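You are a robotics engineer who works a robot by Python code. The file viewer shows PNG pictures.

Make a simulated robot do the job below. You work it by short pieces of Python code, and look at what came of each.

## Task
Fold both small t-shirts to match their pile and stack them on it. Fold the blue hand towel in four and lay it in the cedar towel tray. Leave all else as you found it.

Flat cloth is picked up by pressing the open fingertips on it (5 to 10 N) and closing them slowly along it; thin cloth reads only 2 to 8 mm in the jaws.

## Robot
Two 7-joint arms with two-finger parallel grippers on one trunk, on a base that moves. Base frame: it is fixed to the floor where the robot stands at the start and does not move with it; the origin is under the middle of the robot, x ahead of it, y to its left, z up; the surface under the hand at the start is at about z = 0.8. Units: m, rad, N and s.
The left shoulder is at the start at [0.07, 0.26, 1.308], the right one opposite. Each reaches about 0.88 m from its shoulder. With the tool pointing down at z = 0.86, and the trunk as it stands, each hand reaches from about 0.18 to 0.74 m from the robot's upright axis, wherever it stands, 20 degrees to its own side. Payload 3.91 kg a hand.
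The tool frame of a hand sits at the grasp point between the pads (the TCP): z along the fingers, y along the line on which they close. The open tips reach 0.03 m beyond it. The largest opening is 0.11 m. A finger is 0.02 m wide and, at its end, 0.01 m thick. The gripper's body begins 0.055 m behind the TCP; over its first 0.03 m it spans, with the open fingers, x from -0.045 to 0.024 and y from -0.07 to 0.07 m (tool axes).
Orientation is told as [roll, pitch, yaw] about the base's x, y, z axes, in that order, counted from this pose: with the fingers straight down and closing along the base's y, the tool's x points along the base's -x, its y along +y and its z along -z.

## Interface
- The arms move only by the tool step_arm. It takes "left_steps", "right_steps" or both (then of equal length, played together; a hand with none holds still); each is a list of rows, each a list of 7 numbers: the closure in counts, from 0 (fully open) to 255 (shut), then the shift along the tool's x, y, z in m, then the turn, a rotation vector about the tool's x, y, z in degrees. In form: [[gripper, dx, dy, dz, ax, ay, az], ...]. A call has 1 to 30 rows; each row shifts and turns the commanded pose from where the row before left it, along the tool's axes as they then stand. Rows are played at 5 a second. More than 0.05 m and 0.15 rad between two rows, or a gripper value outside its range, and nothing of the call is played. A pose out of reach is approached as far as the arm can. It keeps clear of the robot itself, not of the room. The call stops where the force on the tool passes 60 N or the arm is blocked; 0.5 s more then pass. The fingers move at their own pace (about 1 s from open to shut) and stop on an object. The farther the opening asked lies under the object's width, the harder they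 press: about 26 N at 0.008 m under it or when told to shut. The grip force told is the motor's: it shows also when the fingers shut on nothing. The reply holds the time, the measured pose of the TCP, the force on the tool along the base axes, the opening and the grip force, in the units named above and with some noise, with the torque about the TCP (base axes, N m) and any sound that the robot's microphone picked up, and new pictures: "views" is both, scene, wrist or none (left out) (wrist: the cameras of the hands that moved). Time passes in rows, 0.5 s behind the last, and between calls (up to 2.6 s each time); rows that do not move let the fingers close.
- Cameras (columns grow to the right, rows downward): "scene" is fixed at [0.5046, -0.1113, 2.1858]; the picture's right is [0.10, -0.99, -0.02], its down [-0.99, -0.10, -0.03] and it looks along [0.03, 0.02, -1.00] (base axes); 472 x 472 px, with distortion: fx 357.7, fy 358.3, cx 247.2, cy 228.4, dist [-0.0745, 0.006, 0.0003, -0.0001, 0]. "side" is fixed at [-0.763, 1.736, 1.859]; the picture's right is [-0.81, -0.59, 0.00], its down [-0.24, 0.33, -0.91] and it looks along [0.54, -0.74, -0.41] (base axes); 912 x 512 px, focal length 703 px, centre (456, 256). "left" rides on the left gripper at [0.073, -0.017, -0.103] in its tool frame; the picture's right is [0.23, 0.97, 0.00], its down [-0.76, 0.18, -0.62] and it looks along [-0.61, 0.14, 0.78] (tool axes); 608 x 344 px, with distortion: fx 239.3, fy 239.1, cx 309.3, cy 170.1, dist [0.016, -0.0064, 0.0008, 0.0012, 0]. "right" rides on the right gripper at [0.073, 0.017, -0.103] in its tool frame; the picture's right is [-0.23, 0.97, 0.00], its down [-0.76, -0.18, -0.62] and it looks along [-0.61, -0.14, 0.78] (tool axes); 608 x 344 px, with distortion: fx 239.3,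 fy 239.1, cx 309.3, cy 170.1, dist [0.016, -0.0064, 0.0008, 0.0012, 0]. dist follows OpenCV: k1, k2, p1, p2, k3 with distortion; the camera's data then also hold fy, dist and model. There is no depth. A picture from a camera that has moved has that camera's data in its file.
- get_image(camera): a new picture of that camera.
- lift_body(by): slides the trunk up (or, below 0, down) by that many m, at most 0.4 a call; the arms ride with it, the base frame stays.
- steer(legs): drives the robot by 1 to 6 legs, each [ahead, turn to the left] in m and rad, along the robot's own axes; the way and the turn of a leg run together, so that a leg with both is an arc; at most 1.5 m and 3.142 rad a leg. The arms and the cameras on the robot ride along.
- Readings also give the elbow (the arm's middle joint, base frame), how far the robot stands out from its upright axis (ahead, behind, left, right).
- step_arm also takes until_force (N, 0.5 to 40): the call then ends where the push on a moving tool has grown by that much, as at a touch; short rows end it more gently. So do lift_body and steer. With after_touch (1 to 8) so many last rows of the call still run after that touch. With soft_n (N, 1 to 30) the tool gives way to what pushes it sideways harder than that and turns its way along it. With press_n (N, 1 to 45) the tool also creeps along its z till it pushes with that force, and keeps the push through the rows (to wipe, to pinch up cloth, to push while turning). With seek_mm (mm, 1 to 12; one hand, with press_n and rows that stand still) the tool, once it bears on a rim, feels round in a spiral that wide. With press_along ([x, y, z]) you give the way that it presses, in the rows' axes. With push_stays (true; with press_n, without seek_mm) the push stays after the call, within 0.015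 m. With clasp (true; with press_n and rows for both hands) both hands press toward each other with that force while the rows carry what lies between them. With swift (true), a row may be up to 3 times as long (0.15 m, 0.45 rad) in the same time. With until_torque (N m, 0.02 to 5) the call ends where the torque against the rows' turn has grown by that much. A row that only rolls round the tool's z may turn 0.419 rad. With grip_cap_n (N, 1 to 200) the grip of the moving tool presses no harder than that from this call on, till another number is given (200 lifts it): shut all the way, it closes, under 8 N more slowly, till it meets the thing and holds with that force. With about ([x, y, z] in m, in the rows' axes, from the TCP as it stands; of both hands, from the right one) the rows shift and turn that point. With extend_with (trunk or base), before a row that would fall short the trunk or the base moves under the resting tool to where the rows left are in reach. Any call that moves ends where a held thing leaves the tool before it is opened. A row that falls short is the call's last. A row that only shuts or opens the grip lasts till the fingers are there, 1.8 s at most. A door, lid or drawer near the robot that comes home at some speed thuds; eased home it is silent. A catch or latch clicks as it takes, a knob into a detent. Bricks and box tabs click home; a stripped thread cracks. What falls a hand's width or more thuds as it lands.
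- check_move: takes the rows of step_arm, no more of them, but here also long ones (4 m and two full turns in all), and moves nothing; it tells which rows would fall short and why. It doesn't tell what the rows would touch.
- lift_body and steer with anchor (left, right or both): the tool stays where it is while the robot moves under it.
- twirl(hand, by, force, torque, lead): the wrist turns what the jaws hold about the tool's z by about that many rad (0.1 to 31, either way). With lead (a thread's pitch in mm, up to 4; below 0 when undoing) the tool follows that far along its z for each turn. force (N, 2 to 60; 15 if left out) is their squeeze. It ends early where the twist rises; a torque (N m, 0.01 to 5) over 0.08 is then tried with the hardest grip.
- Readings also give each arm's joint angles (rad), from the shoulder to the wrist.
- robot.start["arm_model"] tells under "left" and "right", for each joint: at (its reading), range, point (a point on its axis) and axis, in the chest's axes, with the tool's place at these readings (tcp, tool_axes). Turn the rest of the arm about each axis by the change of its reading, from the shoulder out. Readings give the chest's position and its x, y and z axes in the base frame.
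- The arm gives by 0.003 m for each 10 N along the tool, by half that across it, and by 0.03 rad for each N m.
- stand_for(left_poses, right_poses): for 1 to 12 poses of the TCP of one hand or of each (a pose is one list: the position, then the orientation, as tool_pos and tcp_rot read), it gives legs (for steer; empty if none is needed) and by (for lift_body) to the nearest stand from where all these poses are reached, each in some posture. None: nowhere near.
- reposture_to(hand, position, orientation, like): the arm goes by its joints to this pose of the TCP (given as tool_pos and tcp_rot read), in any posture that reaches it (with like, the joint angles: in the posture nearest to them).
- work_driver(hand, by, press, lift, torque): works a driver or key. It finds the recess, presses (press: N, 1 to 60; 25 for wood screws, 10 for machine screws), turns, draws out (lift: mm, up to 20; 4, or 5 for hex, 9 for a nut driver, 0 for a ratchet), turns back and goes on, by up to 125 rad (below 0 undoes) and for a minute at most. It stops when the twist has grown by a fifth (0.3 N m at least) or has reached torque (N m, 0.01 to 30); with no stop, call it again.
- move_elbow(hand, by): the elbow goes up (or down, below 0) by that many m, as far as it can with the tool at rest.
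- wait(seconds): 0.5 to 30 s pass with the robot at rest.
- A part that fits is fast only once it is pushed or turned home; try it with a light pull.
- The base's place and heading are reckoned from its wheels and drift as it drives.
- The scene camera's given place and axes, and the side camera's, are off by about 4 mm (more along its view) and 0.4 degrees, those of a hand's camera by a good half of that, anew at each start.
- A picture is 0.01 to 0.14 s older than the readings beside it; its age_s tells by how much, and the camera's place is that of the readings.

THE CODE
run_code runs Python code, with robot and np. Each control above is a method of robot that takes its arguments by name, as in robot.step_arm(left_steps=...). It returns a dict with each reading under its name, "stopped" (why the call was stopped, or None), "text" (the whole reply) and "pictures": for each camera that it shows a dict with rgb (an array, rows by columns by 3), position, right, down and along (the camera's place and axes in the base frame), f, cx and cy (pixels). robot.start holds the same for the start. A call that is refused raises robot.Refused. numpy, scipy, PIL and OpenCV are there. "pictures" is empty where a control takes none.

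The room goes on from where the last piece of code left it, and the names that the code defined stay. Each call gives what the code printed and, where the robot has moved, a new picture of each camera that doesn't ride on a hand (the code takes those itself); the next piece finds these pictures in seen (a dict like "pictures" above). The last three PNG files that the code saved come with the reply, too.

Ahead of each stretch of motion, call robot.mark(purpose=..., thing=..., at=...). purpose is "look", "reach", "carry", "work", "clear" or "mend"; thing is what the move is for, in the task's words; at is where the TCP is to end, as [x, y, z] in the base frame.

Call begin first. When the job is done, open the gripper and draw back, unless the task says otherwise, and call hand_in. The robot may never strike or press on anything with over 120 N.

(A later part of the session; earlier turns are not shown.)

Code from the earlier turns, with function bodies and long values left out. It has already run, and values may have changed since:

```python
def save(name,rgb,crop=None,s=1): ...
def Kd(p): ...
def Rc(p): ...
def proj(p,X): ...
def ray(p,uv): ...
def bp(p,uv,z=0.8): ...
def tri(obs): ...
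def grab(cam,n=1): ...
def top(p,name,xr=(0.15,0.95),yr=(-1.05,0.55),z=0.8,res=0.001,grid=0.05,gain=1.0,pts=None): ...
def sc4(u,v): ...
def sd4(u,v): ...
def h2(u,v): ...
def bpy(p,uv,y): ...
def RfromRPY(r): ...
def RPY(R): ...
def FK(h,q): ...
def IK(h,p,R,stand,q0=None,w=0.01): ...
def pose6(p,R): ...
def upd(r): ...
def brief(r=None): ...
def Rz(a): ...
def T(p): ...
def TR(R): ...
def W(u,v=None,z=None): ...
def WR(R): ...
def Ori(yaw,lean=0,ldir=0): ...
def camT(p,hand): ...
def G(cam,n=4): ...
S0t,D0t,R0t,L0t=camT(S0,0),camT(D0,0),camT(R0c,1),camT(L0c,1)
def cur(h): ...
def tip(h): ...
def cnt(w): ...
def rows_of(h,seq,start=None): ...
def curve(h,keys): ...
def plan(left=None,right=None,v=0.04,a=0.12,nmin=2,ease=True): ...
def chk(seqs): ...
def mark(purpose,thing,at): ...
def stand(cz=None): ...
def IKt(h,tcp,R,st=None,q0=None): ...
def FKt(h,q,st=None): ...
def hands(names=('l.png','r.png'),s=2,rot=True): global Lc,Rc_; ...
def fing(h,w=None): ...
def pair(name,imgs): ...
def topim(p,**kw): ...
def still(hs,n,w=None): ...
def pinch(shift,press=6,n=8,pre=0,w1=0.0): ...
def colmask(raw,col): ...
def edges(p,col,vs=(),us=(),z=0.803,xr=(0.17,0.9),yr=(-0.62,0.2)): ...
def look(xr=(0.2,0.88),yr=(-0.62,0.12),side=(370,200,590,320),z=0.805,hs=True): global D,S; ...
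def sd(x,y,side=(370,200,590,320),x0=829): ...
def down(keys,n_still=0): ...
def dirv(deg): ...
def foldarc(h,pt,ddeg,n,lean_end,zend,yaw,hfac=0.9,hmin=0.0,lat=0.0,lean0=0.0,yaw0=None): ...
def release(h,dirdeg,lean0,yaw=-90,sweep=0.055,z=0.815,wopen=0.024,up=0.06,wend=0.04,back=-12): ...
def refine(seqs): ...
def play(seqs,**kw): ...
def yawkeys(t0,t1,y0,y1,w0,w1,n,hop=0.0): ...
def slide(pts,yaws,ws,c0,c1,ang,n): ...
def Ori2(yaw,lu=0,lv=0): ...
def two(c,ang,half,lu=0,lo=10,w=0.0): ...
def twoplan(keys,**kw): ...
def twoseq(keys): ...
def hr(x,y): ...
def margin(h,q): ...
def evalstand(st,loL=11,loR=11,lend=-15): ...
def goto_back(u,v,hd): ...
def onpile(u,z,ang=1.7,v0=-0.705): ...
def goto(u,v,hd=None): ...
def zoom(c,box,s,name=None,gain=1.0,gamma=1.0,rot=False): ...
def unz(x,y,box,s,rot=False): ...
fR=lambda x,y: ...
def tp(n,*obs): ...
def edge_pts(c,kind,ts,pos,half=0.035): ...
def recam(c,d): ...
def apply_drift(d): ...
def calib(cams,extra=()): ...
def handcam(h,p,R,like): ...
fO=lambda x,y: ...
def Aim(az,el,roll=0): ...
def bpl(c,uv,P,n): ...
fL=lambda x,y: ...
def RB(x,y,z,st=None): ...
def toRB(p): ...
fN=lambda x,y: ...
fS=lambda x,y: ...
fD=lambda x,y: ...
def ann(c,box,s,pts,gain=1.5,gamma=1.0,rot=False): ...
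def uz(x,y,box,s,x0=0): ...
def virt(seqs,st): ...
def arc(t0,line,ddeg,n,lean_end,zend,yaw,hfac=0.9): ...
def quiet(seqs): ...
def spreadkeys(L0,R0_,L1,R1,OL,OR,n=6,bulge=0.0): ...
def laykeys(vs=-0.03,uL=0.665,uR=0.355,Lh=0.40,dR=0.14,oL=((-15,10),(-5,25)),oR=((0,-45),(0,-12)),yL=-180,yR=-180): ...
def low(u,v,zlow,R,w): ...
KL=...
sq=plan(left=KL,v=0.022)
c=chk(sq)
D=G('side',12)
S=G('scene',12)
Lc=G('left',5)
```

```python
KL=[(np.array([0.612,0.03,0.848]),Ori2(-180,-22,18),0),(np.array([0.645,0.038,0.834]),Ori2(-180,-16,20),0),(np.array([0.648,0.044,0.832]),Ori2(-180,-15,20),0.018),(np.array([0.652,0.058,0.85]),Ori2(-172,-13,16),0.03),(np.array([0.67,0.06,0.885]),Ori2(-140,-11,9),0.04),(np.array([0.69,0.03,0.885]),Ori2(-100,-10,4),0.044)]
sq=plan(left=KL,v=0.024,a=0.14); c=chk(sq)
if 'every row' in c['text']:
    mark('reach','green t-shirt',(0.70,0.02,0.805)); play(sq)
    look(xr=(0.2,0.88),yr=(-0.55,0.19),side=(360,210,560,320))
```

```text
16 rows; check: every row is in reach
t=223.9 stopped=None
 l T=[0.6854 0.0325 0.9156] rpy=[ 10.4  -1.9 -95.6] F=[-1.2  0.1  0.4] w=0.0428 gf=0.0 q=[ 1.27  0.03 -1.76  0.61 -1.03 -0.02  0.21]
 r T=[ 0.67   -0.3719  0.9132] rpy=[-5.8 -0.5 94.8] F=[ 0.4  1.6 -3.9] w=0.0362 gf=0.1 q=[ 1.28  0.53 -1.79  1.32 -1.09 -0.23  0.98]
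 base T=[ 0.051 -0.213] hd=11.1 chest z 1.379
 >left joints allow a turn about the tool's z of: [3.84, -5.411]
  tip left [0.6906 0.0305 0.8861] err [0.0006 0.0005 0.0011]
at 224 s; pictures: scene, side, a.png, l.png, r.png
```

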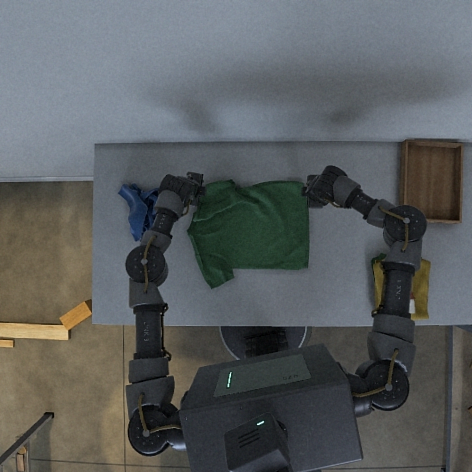

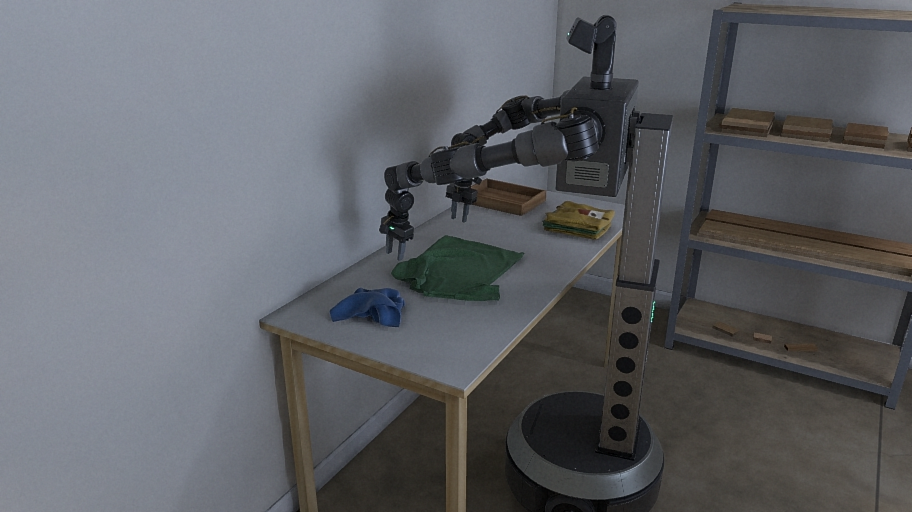

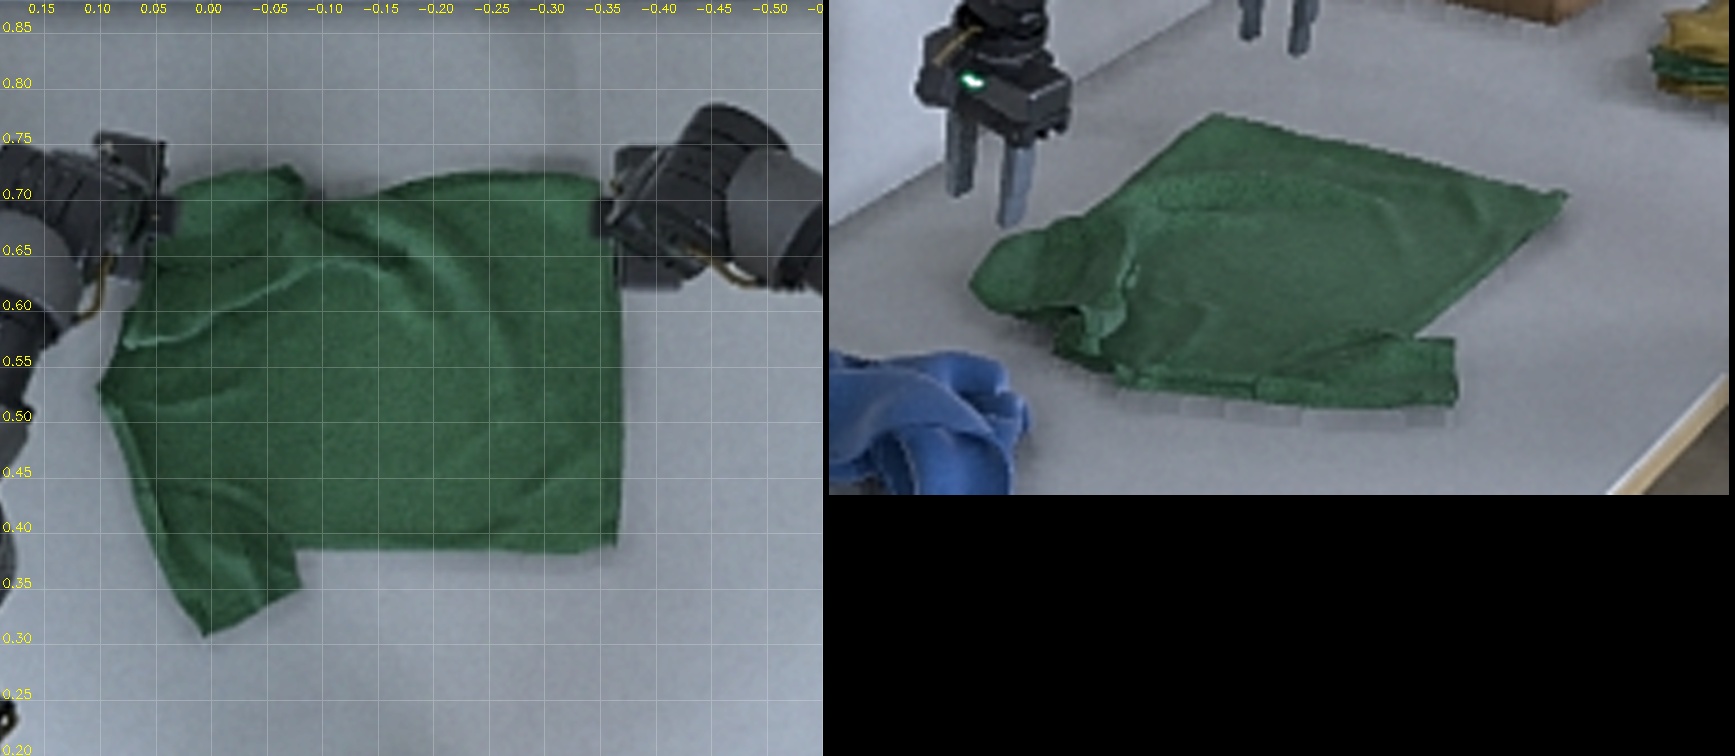

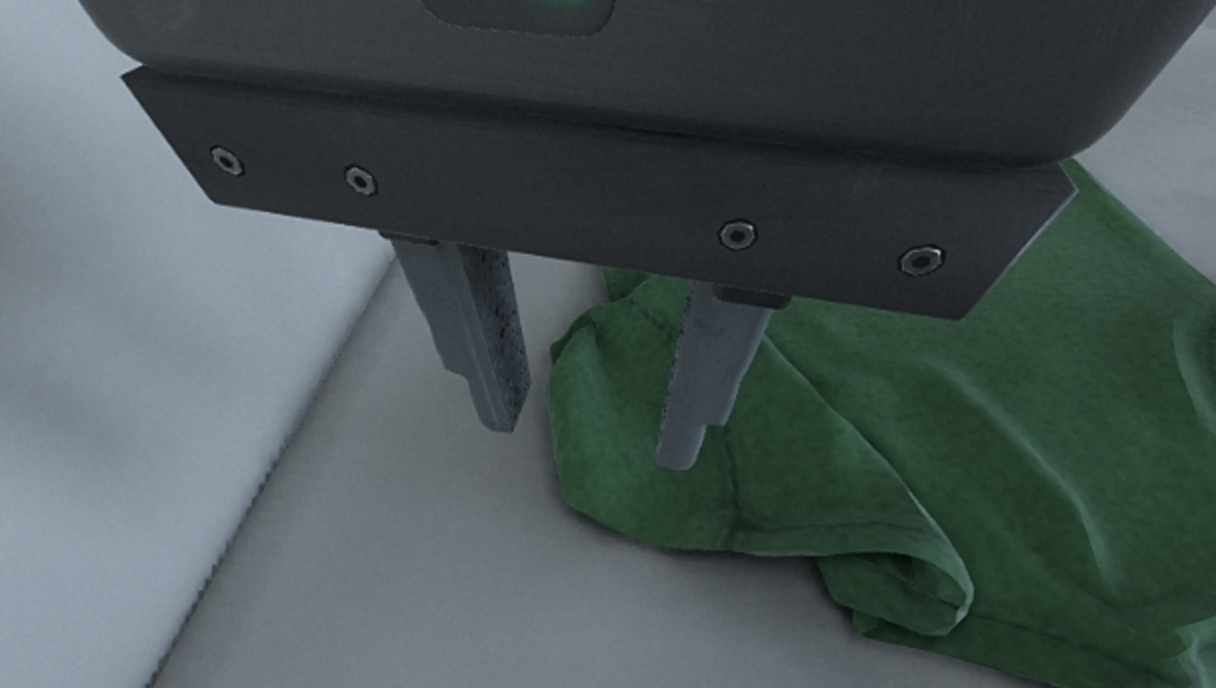

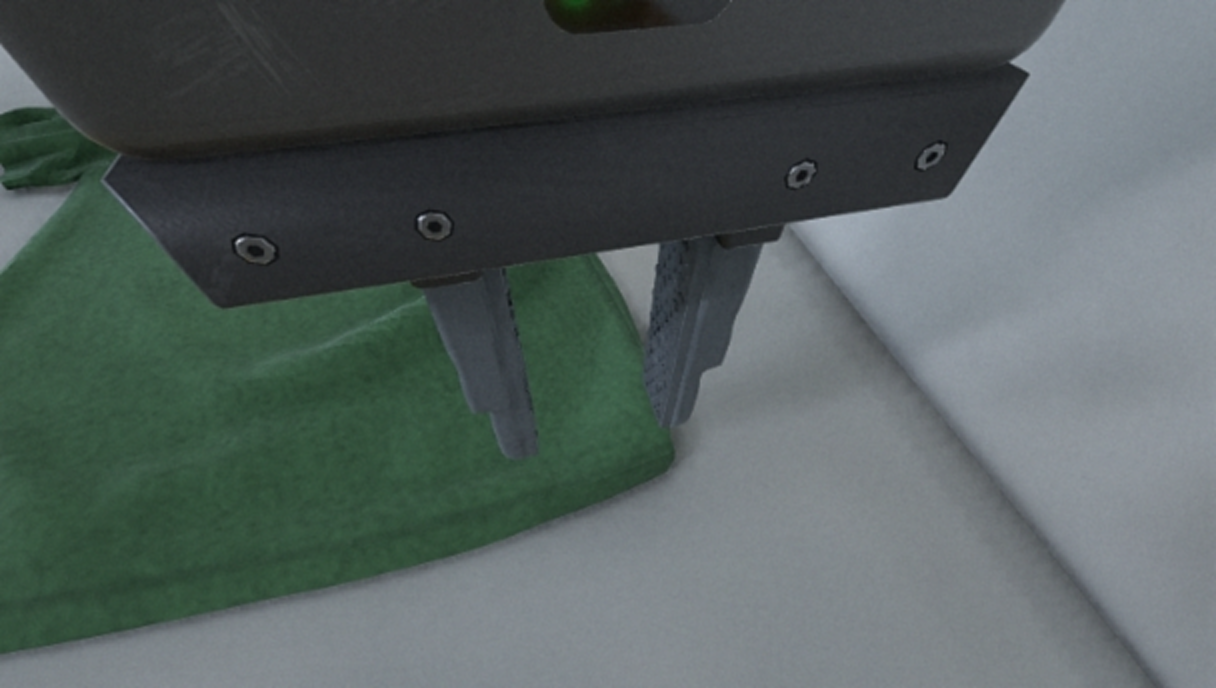

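```python
Lc=G('left',5); Rc_=G('right',5); S=G('scene',12)
d=calib([Lc,Rc_])
pair('l.png',[topim(Lc,xr=(0.46,0.78),yr=(-0.16,0.14),res=0.0004,z=0.815,gain=2.0,grid=0.02),topim(S,xr=(0.46,0.78),yr=(-0.16,0.14),res=0.0004,z=0.815,gain=2.3,grid=0.02)])
pair('r.png',[topim(Rc_,xr=(0.52,0.78),yr=(-0.42,-0.2),res=0.0004,z=0.808,gain=2.0,grid=0.02),topim(S,xr=(0.52,0.78),yr=(-0.42,-0.2),res=0.0004,z=0.808,gain=2.3,grid=0.02)])
pair('a.png',[topim(S0t,xr=(0.17,0.9),yr=(-0.9,0.4),res=0.0008,z=0.81,gain=1.7)])
```

```text
drift [0. 0.] 0.0 0 0 0.0
at 224 s; pictures: l.png, r.png, a.png
```

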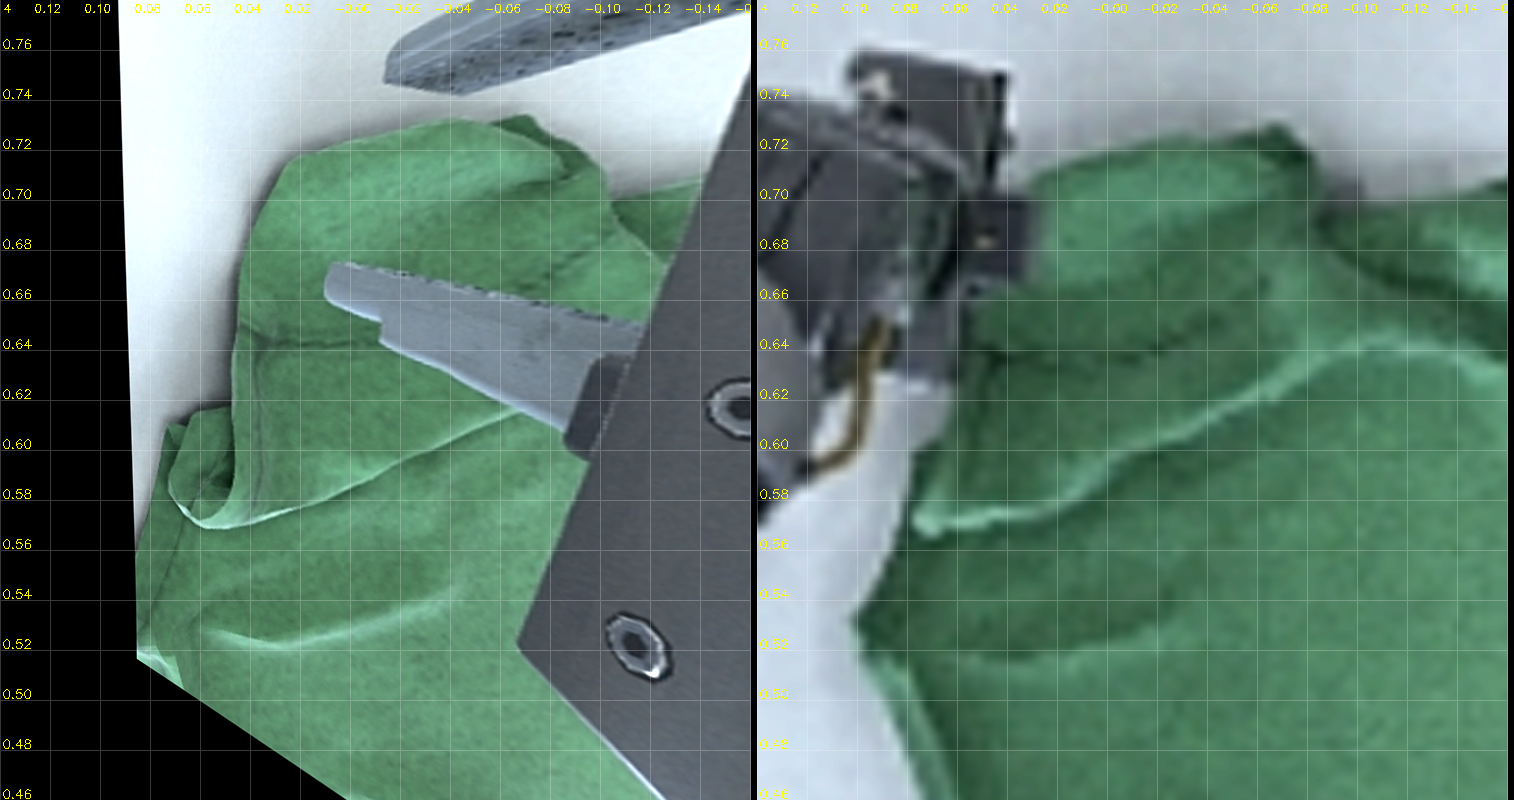

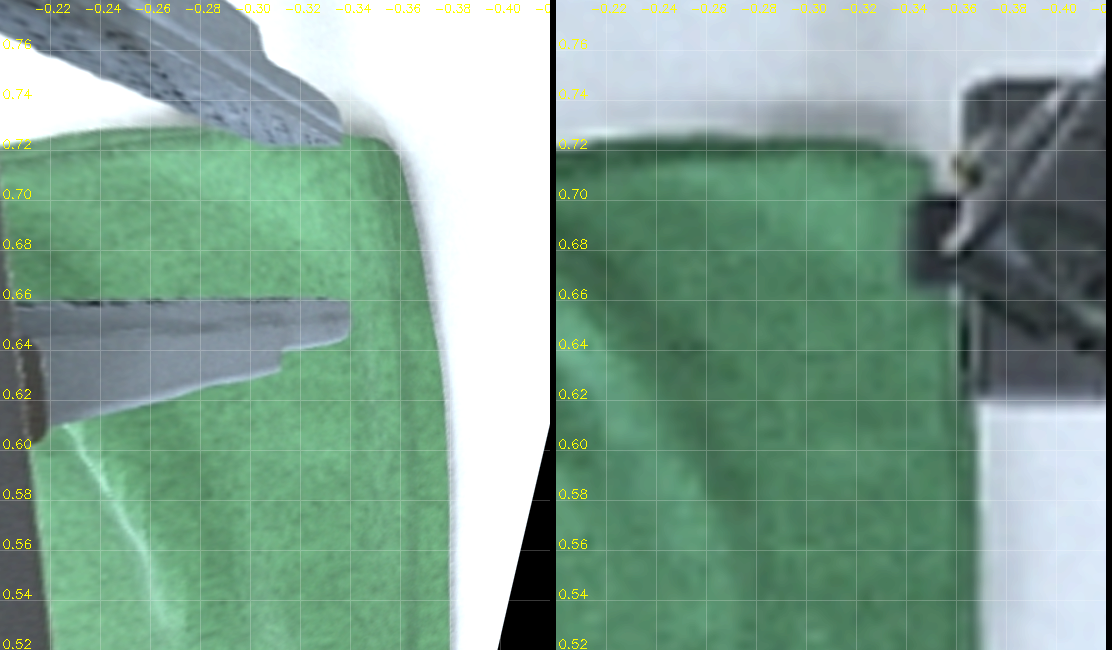

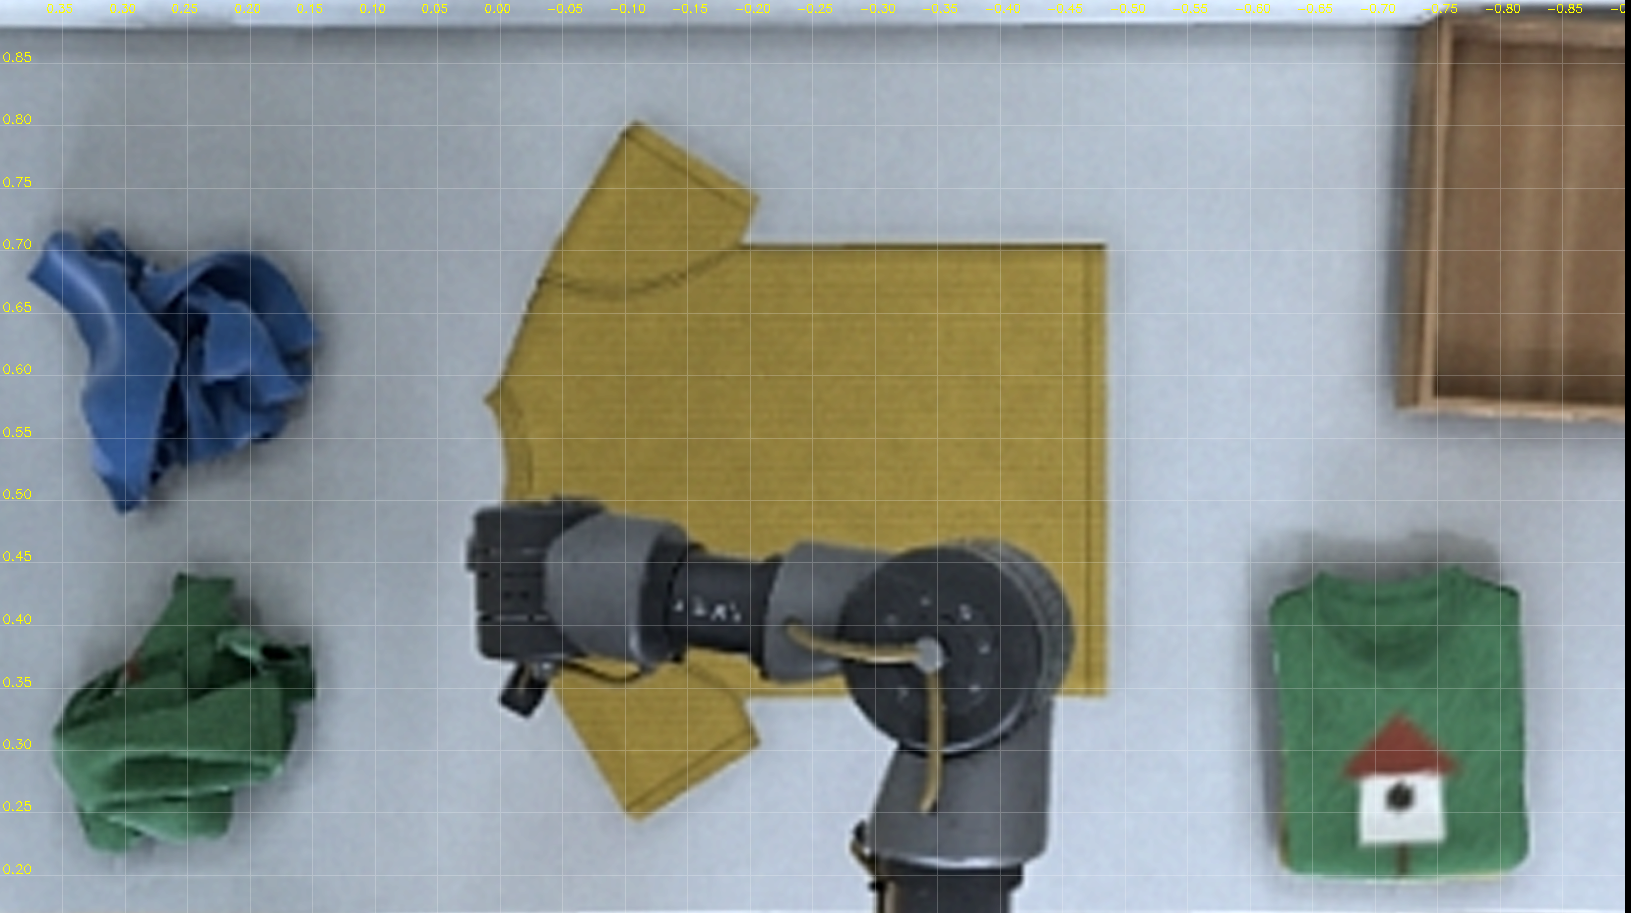

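```python
gL=(np.array([0.703,0.008,0.809]),Ori2(-90,-5,0),0.042); gR=(np.array([0.709,-0.345,0.807]),Ori2(-270,-4,0),0.034)
FL=[((0.71,0.011,0.826),-14),((0.745,0.015,0.84),-26),((0.742,0.017,0.865),-28),((0.71,0.018,0.888),-28),((0.665,0.018,0.892),-30),((0.62,0.018,0.872),-33),((0.595,0.018,0.845),-35),((0.586,0.018,0.826),-35)]
FR=[((0.693,-0.349,0.812),-5),((0.694,-0.357,0.818),-6),((0.69,-0.361,0.83),-9),((0.678,-0.364,0.843),-15),((0.658,-0.365,0.849),-22),((0.638,-0.365,0.843),-29),((0.626,-0.365,0.832),-33),((0.621,-0.365,0.822),-35)]
KL=[(np.array(p),Ori2(-90,l,0),0) for p,l in FL]; KR=[(np.array(p),Ori2(-270,l,0),0) for p,l in FR]
print(quiet({'left':[gL]+KL,'right':[gR]+KR}))
```

```text
left hand would fall short: row 1 (row 1: the arm is stretched; short by 0.021 m and 0.052 rad; another posture of the arm reaches the last pose; with extend_with the robot looks for a place from which the rows are in reach)
at 224 s; pictures: scene, side
```

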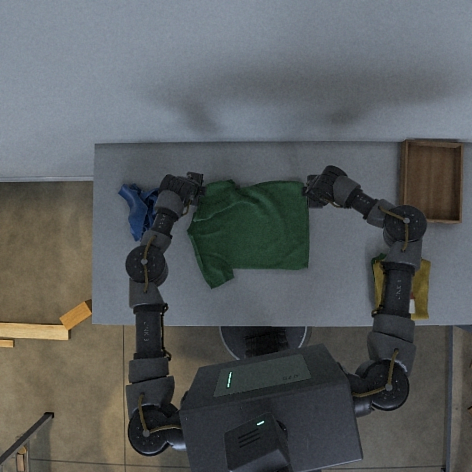

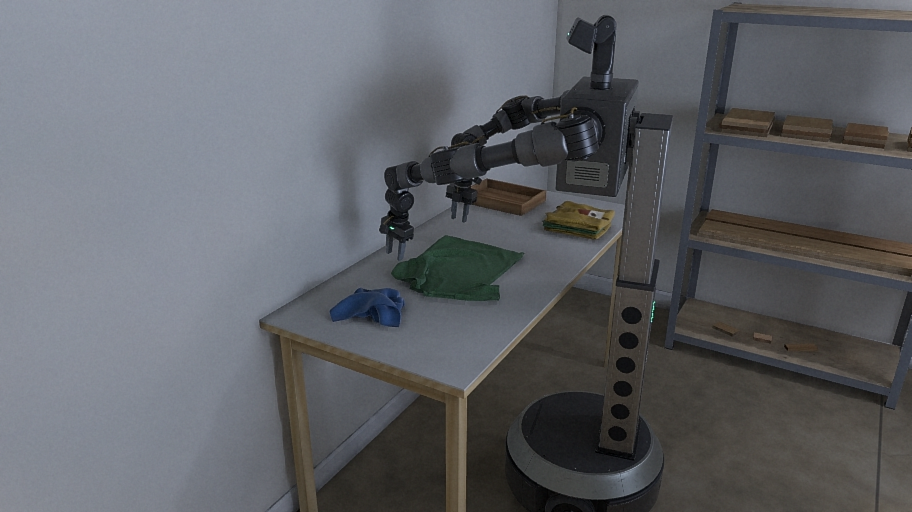

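```python
mark('reach','green t-shirt',gL[0])
r=upd(robot.lift_body(by=-0.035)); brief(r)
gL=(np.array([0.704,0.008,0.810]),Ori2(-90,-11,0),0.044); gR=(np.array([0.709,-0.345,0.807]),Ori2(-270,-4,0),0.034)
sq=plan(left=[(gL[0]+[-0.002,0.004,0.028],gL[1],gL[2]),gL],right=[(gR[0]+[-0.003,-0.003,0.022],gR[1],gR[2]),gR],v=0.02)
c=chk(sq); print(quiet({'left':[gL,(gL[0]+[-0.002,0,-0.012],gL[1],0)]+KL,'right':[gR,(gR[0]+[-0.002,0,-0.01],gR[1],0)]+KR}))
if 'every row' in c['text']:
    play(sq); Lc=G('left',3); Rc_=G('right',3)
    pair('a.png',[zoom(Lc,(170,130,440,344),3,None,1.9,rot=True),zoom(Rc_,(170,130,440,344),3,None,1.9,rot=True)])
```

```text
t=225.0 stopped=None
 l T=[0.6853 0.0323 0.8808] rpy=[ 10.5  -1.9 -95.6] F=[-0.9  0.1  0.5] w=0.0428 gf=0.1 q=[ 1.28  0.03 -1.8   0.61 -1.01  0.01  0.24]
 r T=[ 0.6697 -0.3725  0.879 ] rpy=[-5.9  0.  94.8] F=[ 0.4  1.3 -3.8] w=0.0362 gf=0.1 q=[ 1.29  0.52 -1.8   1.32 -1.1  -0.23  0.99]
 base T=[ 0.051 -0.213] hd=11.1 chest z 1.345
6 rows; check: every row is in reach
every row is in reach
t=227.3 stopped=None
 l T=[0.6981 0.0087 0.8378] rpy=[ 10.9  -0.3 -84.8] F=[-0.8 -0.4  2. ] w=0.0428 gf=0.1 q=[ 1.19 -0.24 -2.5   0.24 -0.71  0.5   0.79]
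 r T=[ 0.7073 -0.3446  0.8366] rpy=[-4.1 -0.1 94.9] F=[ 0.5  1.3 -3.8] w=0.0331 gf=0.1 q=[ 1.23  0.32 -1.84  0.89 -1.03 -0.08  0.81]
 base T=[ 0.051 -0.213] hd=11.1 chest z 1.345
 >left joints allow a turn about the tool's z of: [3.84, -2.094]
 >right joints allow a turn about the tool's z of: [6.283, -4.189]
  tip left [0.7037 0.0085 0.8083] err [-0.0003  0.0005 -0.0017]
  tip right [ 0.7095 -0.3445  0.8067] err [ 0.0005  0.0005 -0.0003]
at 227 s; pictures: scene, side, a.png
```

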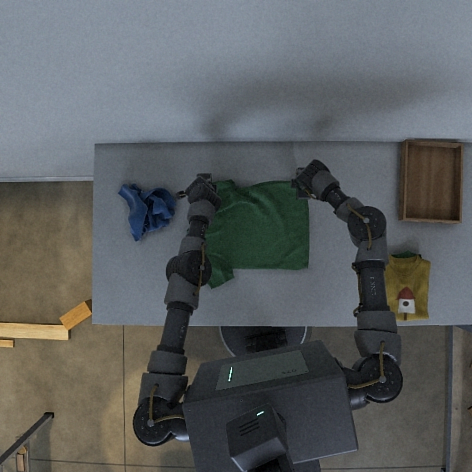

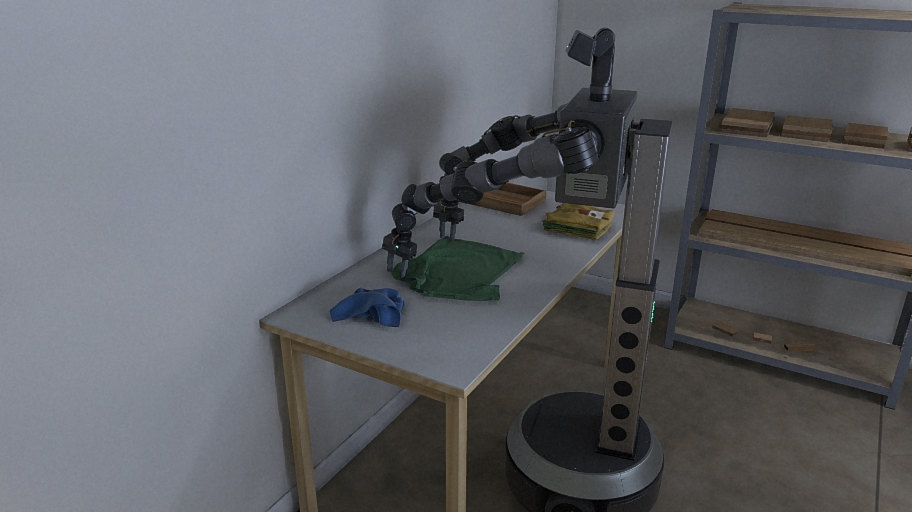

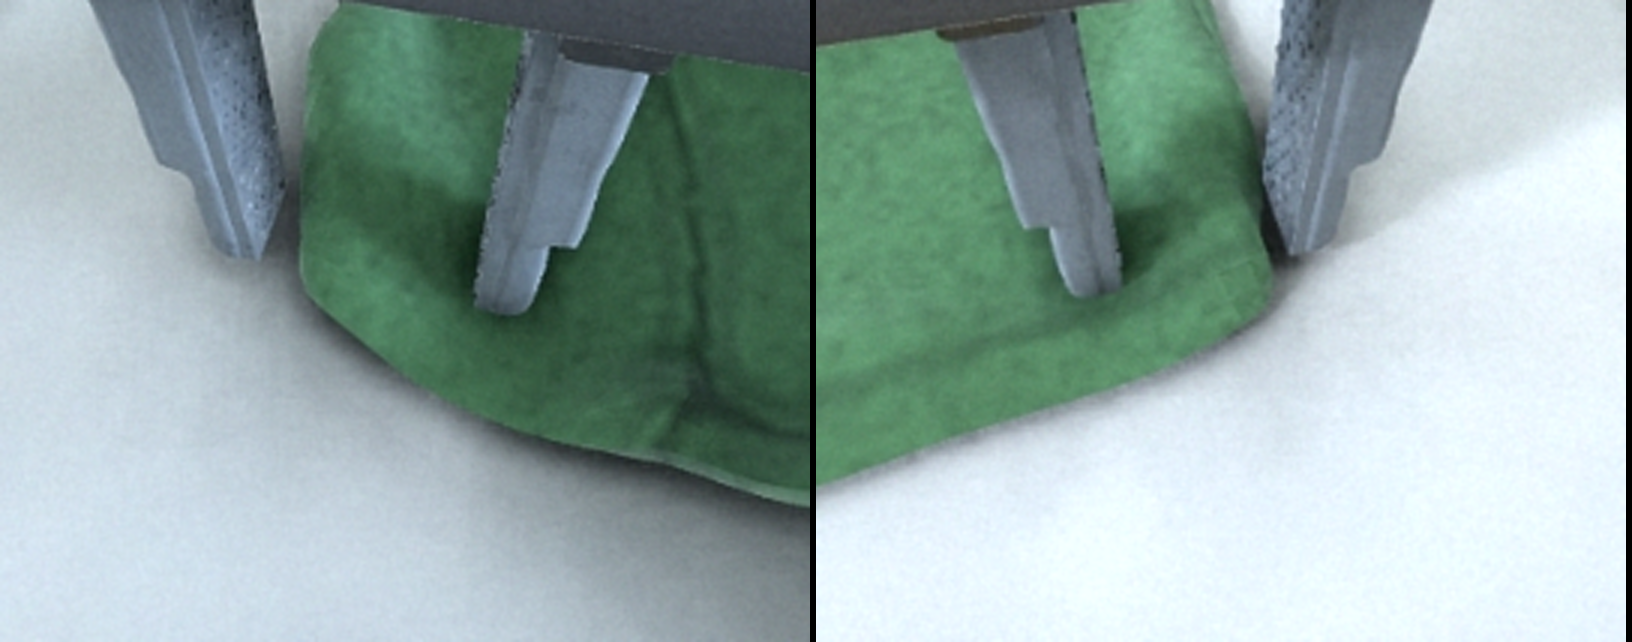

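```python
pinch({'left':(-0.019,0,0),'right':(-0.016,0,0)},press=5,n=7,pre=5)
Lc=G('left',3); Rc_=G('right',3)
pair('a.png',[zoom(Lc,(170,130,440,344),3,None,1.9,rot=True),zoom(Rc_,(170,130,440,344),3,None,1.9,rot=True)])
```

```text
t=230.2 stopped=None
 l T=[0.6804 0.0086 0.8341] rpy=[ 11.3  -0.3 -84.8] F=[0.3 0.7 4.5] w=0.0041 gf=25.9 q=[ 1.22 -0.12 -2.06  0.46 -0.87  0.12  0.56]
 r T=[ 0.6928 -0.3442  0.833 ] rpy=[-4.4 -0.1 94.6] F=[2.5 1.5 7.6] w=0.0052 gf=3.7 q=[ 1.22  0.36 -1.82  0.98 -1.03 -0.13  0.85]
 base T=[ 0.051 -0.213] hd=11.1 chest z 1.345
 >left joints allow a turn about the tool's z of: [4.014, -3.142]
 >right joints allow a turn about the tool's z of: [5.76, -4.189]
[array([0.6863, 0.0085, 0.8047]), array([ 0.6951, -0.3442,  0.8031])]
at 230 s; pictures: scene, side, a.png
```

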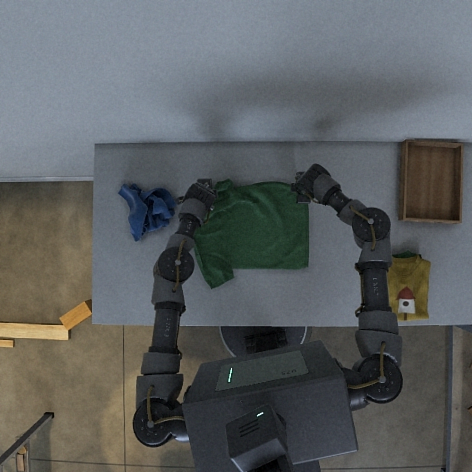

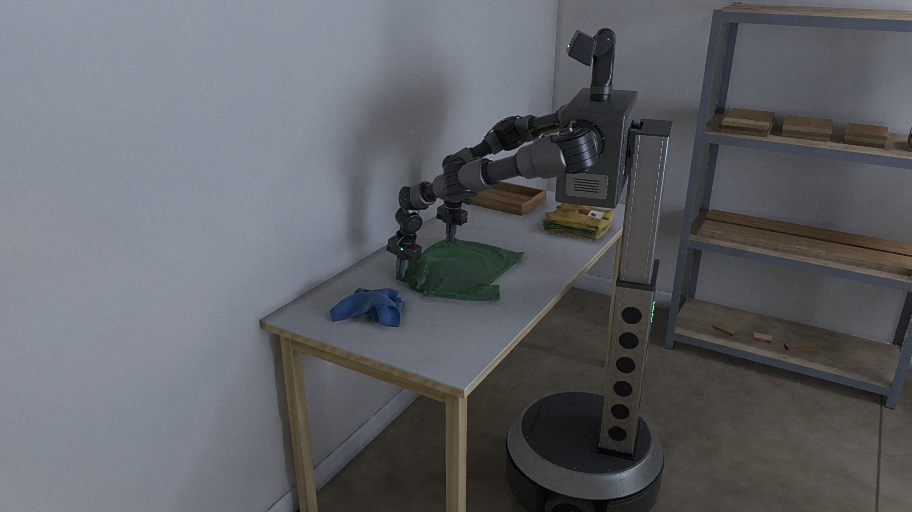

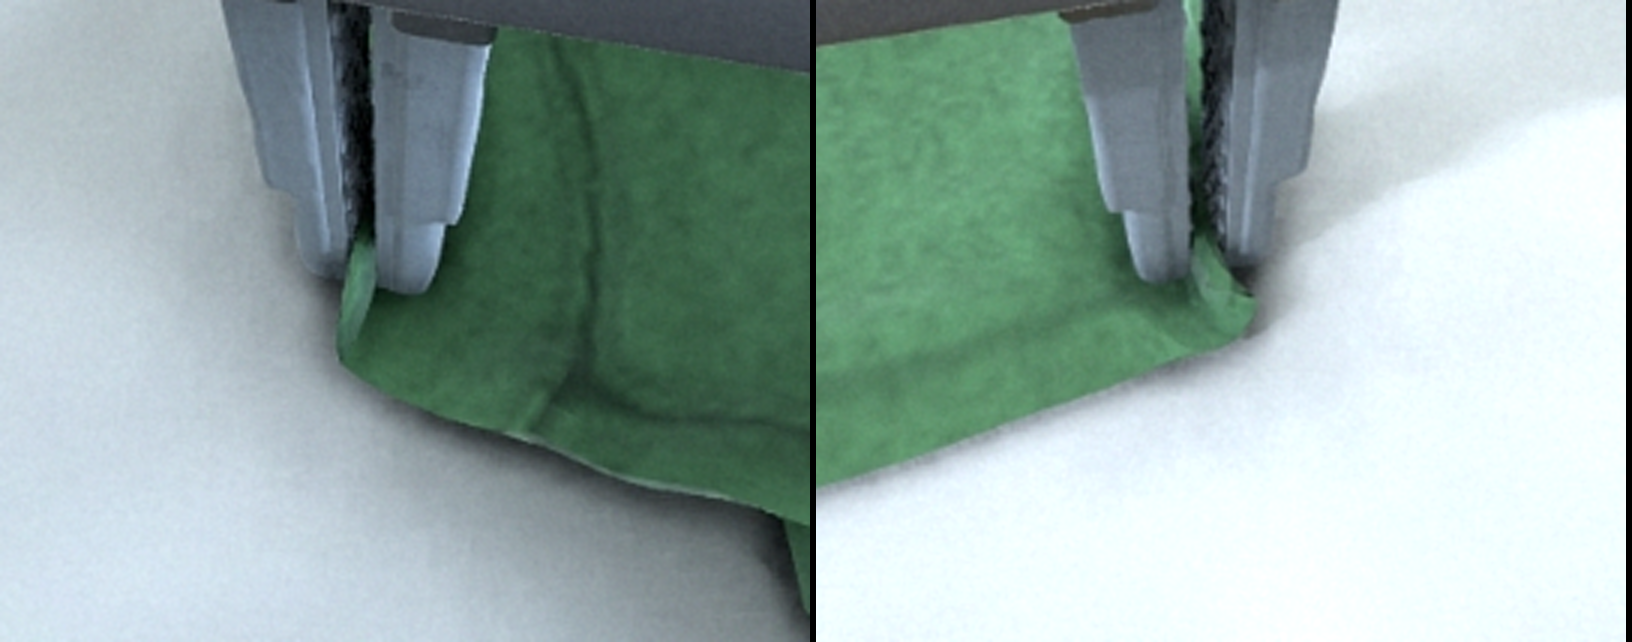

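```python
k1=[(np.array([0.70,0.011,0.822]),Ori2(-90,-14,0),0),(np.array([0.73,0.016,0.836]),Ori2(-90,-23,0),0),(np.array([0.752,0.02,0.843]),Ori2(-90,-29,0),0)]
k2=[(np.array([0.694,-0.347,0.811]),Ori2(-270,-5,0),0),(np.array([0.694,-0.354,0.816]),Ori2(-270,-6,0),0),(np.array([0.693,-0.36,0.82]),Ori2(-270,-7,0),0)]
sq=plan(left=k1,right=k2,v=0.018); c=chk(sq)
if 'every row' in c['text']:
    mark('work','green t-shirt',(0.586,0.018,0.826)); play(sq)
    look(xr=(0.2,0.88),yr=(-0.55,0.19),side=(360,210,560,320))
```

```text
6 rows; check: every row is in reach
t=232.0 stopped=None
 l T=[0.7369 0.0196 0.8656] rpy=[ 28.6   0.  -84.9] F=[-1.  -0.8 -0.2] w=0.0040 gf=25.6 q=[ 1.25  0.02 -2.    0.71 -0.63 -0.18  0.57]
 r T=[ 0.6884 -0.3605  0.8447] rpy=[-6.6 -0.1 95.3] F=[ 0.5  2.2 -4. ] w=0.0052 gf=3.3 q=[ 1.23  0.44 -1.81  1.13 -1.02 -0.21  0.88]
 base T=[ 0.051 -0.213] hd=11.1 chest z 1.345
 >left joints allow a turn about the tool's z of: [4.014, -4.887]
 >right joints allow a turn about the tool's z of: [5.934, -4.189]
  tip left [0.7512 0.0197 0.8393] err [-0.0008 -0.0003 -0.0037]
  tip right [ 0.6918 -0.3604  0.8149] err [-0.0012 -0.0004 -0.0051]
at 232 s; pictures: scene, side, a.png, l.png, r.png
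```

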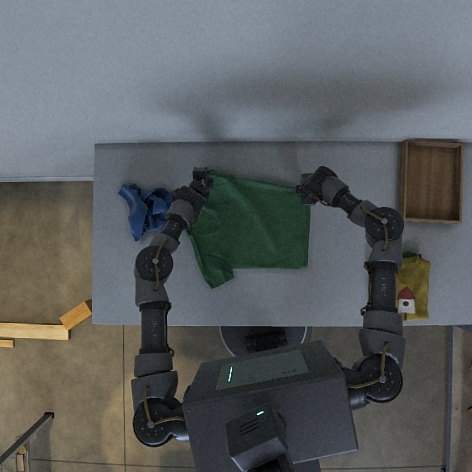

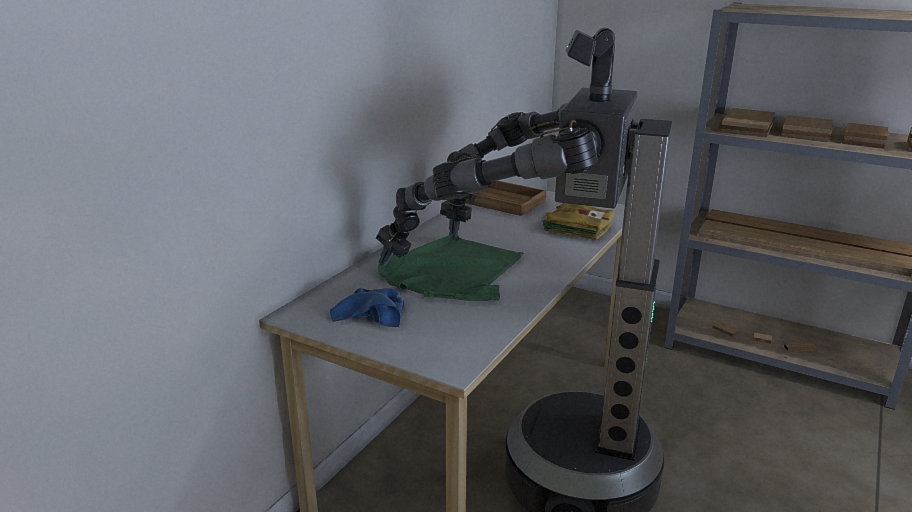

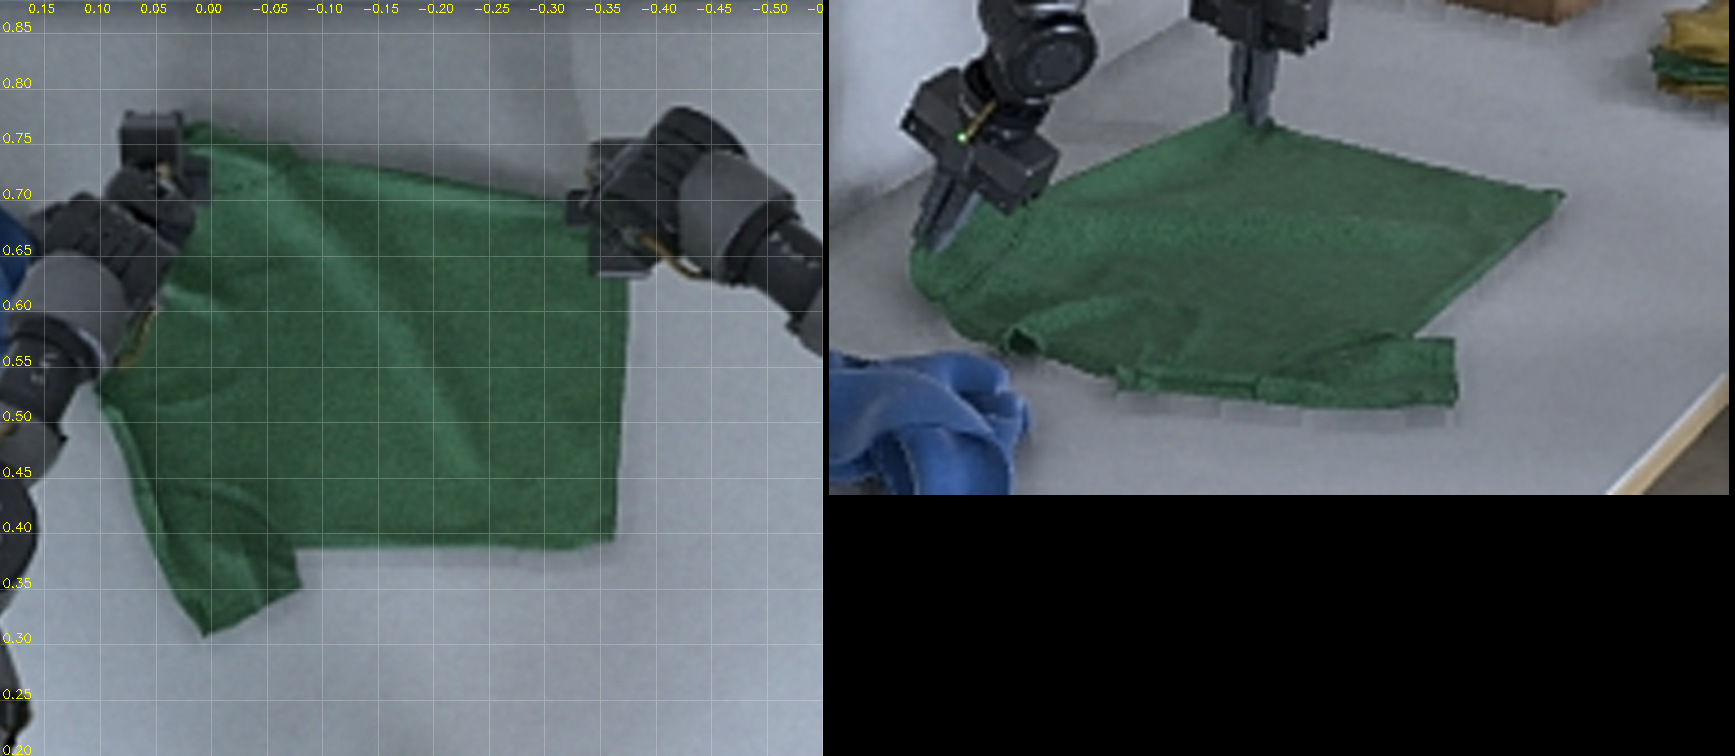

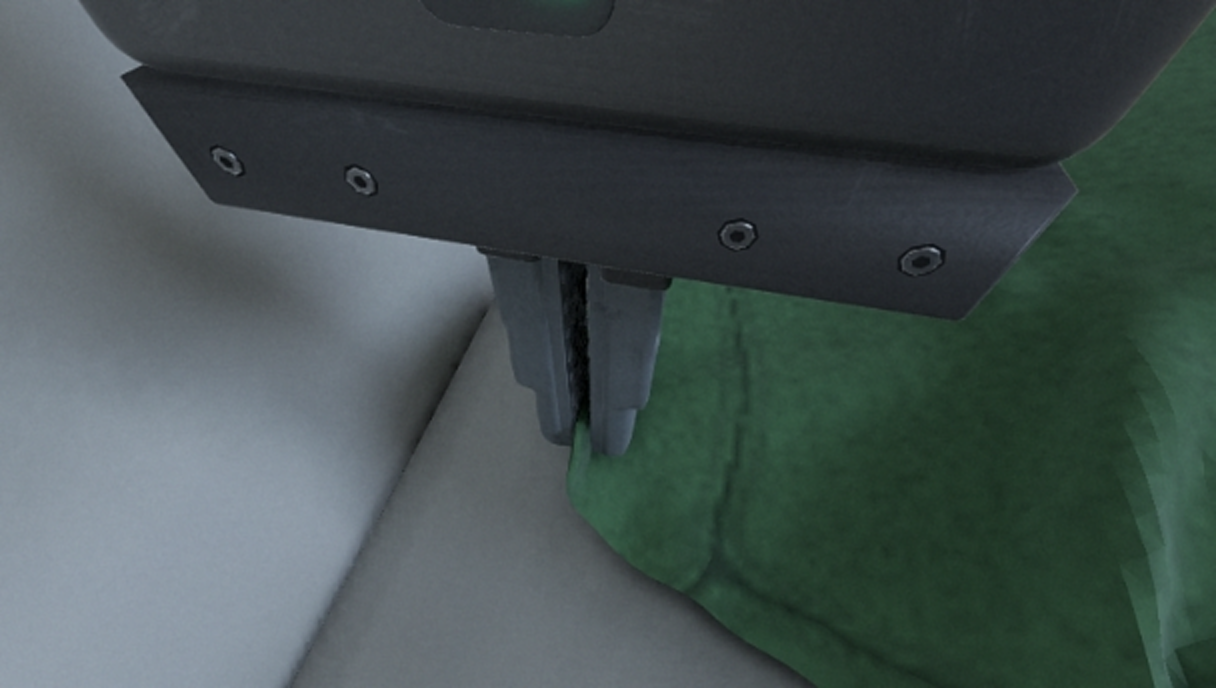

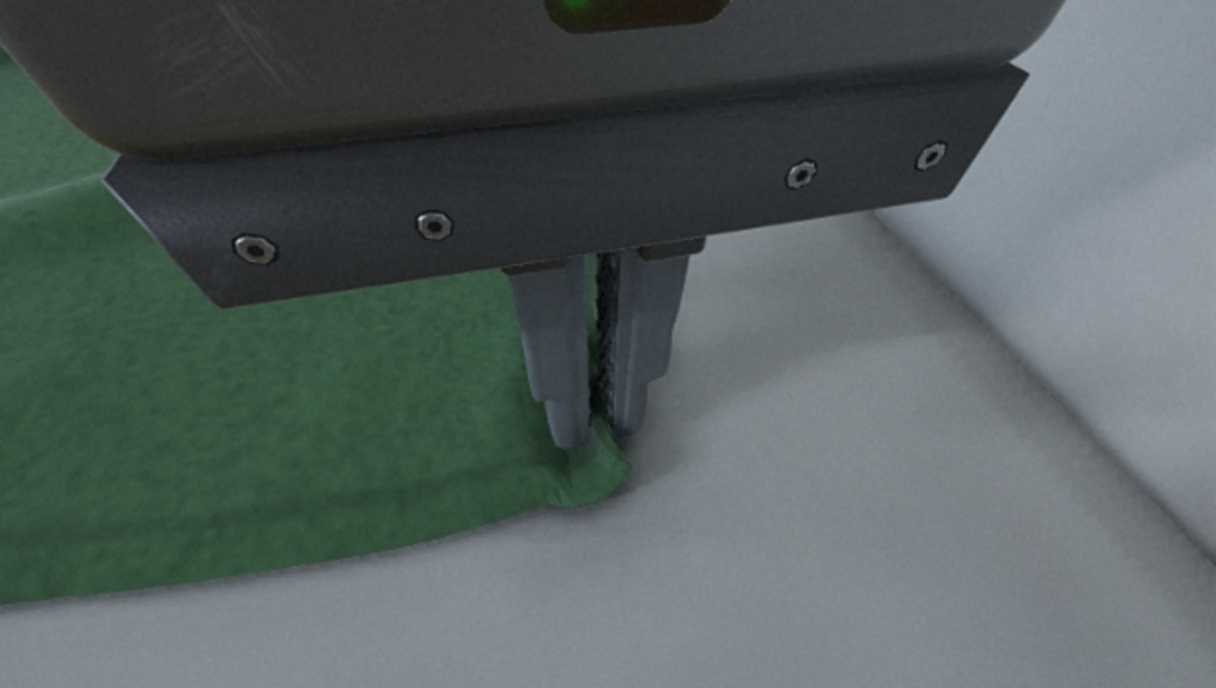

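```python
FL=[((0.742,0.02,0.862),-28),((0.71,0.02,0.885),-28),((0.665,0.02,0.89),-30),((0.618,0.02,0.872),-33),((0.589,0.02,0.846),-35),((0.579,0.02,0.827),-35)]
FR=[((0.689,-0.361,0.828),-10),((0.678,-0.362,0.841),-16),((0.658,-0.362,0.847),-22),((0.638,-0.362,0.842),-29),((0.626,-0.362,0.832),-33),((0.621,-0.362,0.822),-35)]
KL=[(np.array(p),Ori2(-90,l,0),0) for p,l in FL]; KR=[(np.array(p),Ori2(-270,l,0),0) for p,l in FR]
sq=plan(left=KL,right=KR,v=0.022); c=chk(sq)
if 'every row' in c['text']:
    play(sq)
    look(xr=(0.2,0.88),yr=(-0.55,0.19),side=(360,210,560,320))
```

```text
12 rows; check: every row is in reach
t=235.4 stopped=None
 l T=[0.5622 0.0193 0.8528] rpy=[ 34.9   0.  -85. ] F=[-0.7 -0.3  0.4] w=0.0040 gf=26.2 q=[ 1.24  0.38 -2.08  1.66 -0.51 -0.85  0.78]
 r T=[ 0.6038 -0.3618  0.8471] rpy=[-34.8   0.   94.9] F=[-0.6  1.9 -3.2] w=0.0052 gf=3.8 q=[ 1.12  0.62 -1.94  1.78 -0.68 -1.05  1.06]
 base T=[ 0.051 -0.213] hd=11.1 chest z 1.344
 >left joints allow a turn about the tool's z of: [4.189, -4.887]
 >right joints allow a turn about the tool's z of: [5.061, -4.538]
  tip left [0.5793 0.0193 0.8282] err [ 0.0003 -0.0007  0.0012]
  tip right [ 0.621  -0.3619  0.8225] err [-0.      0.0001  0.0005]
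at 235 s; pictures: scene, side, a.png, l.png, r.png
```

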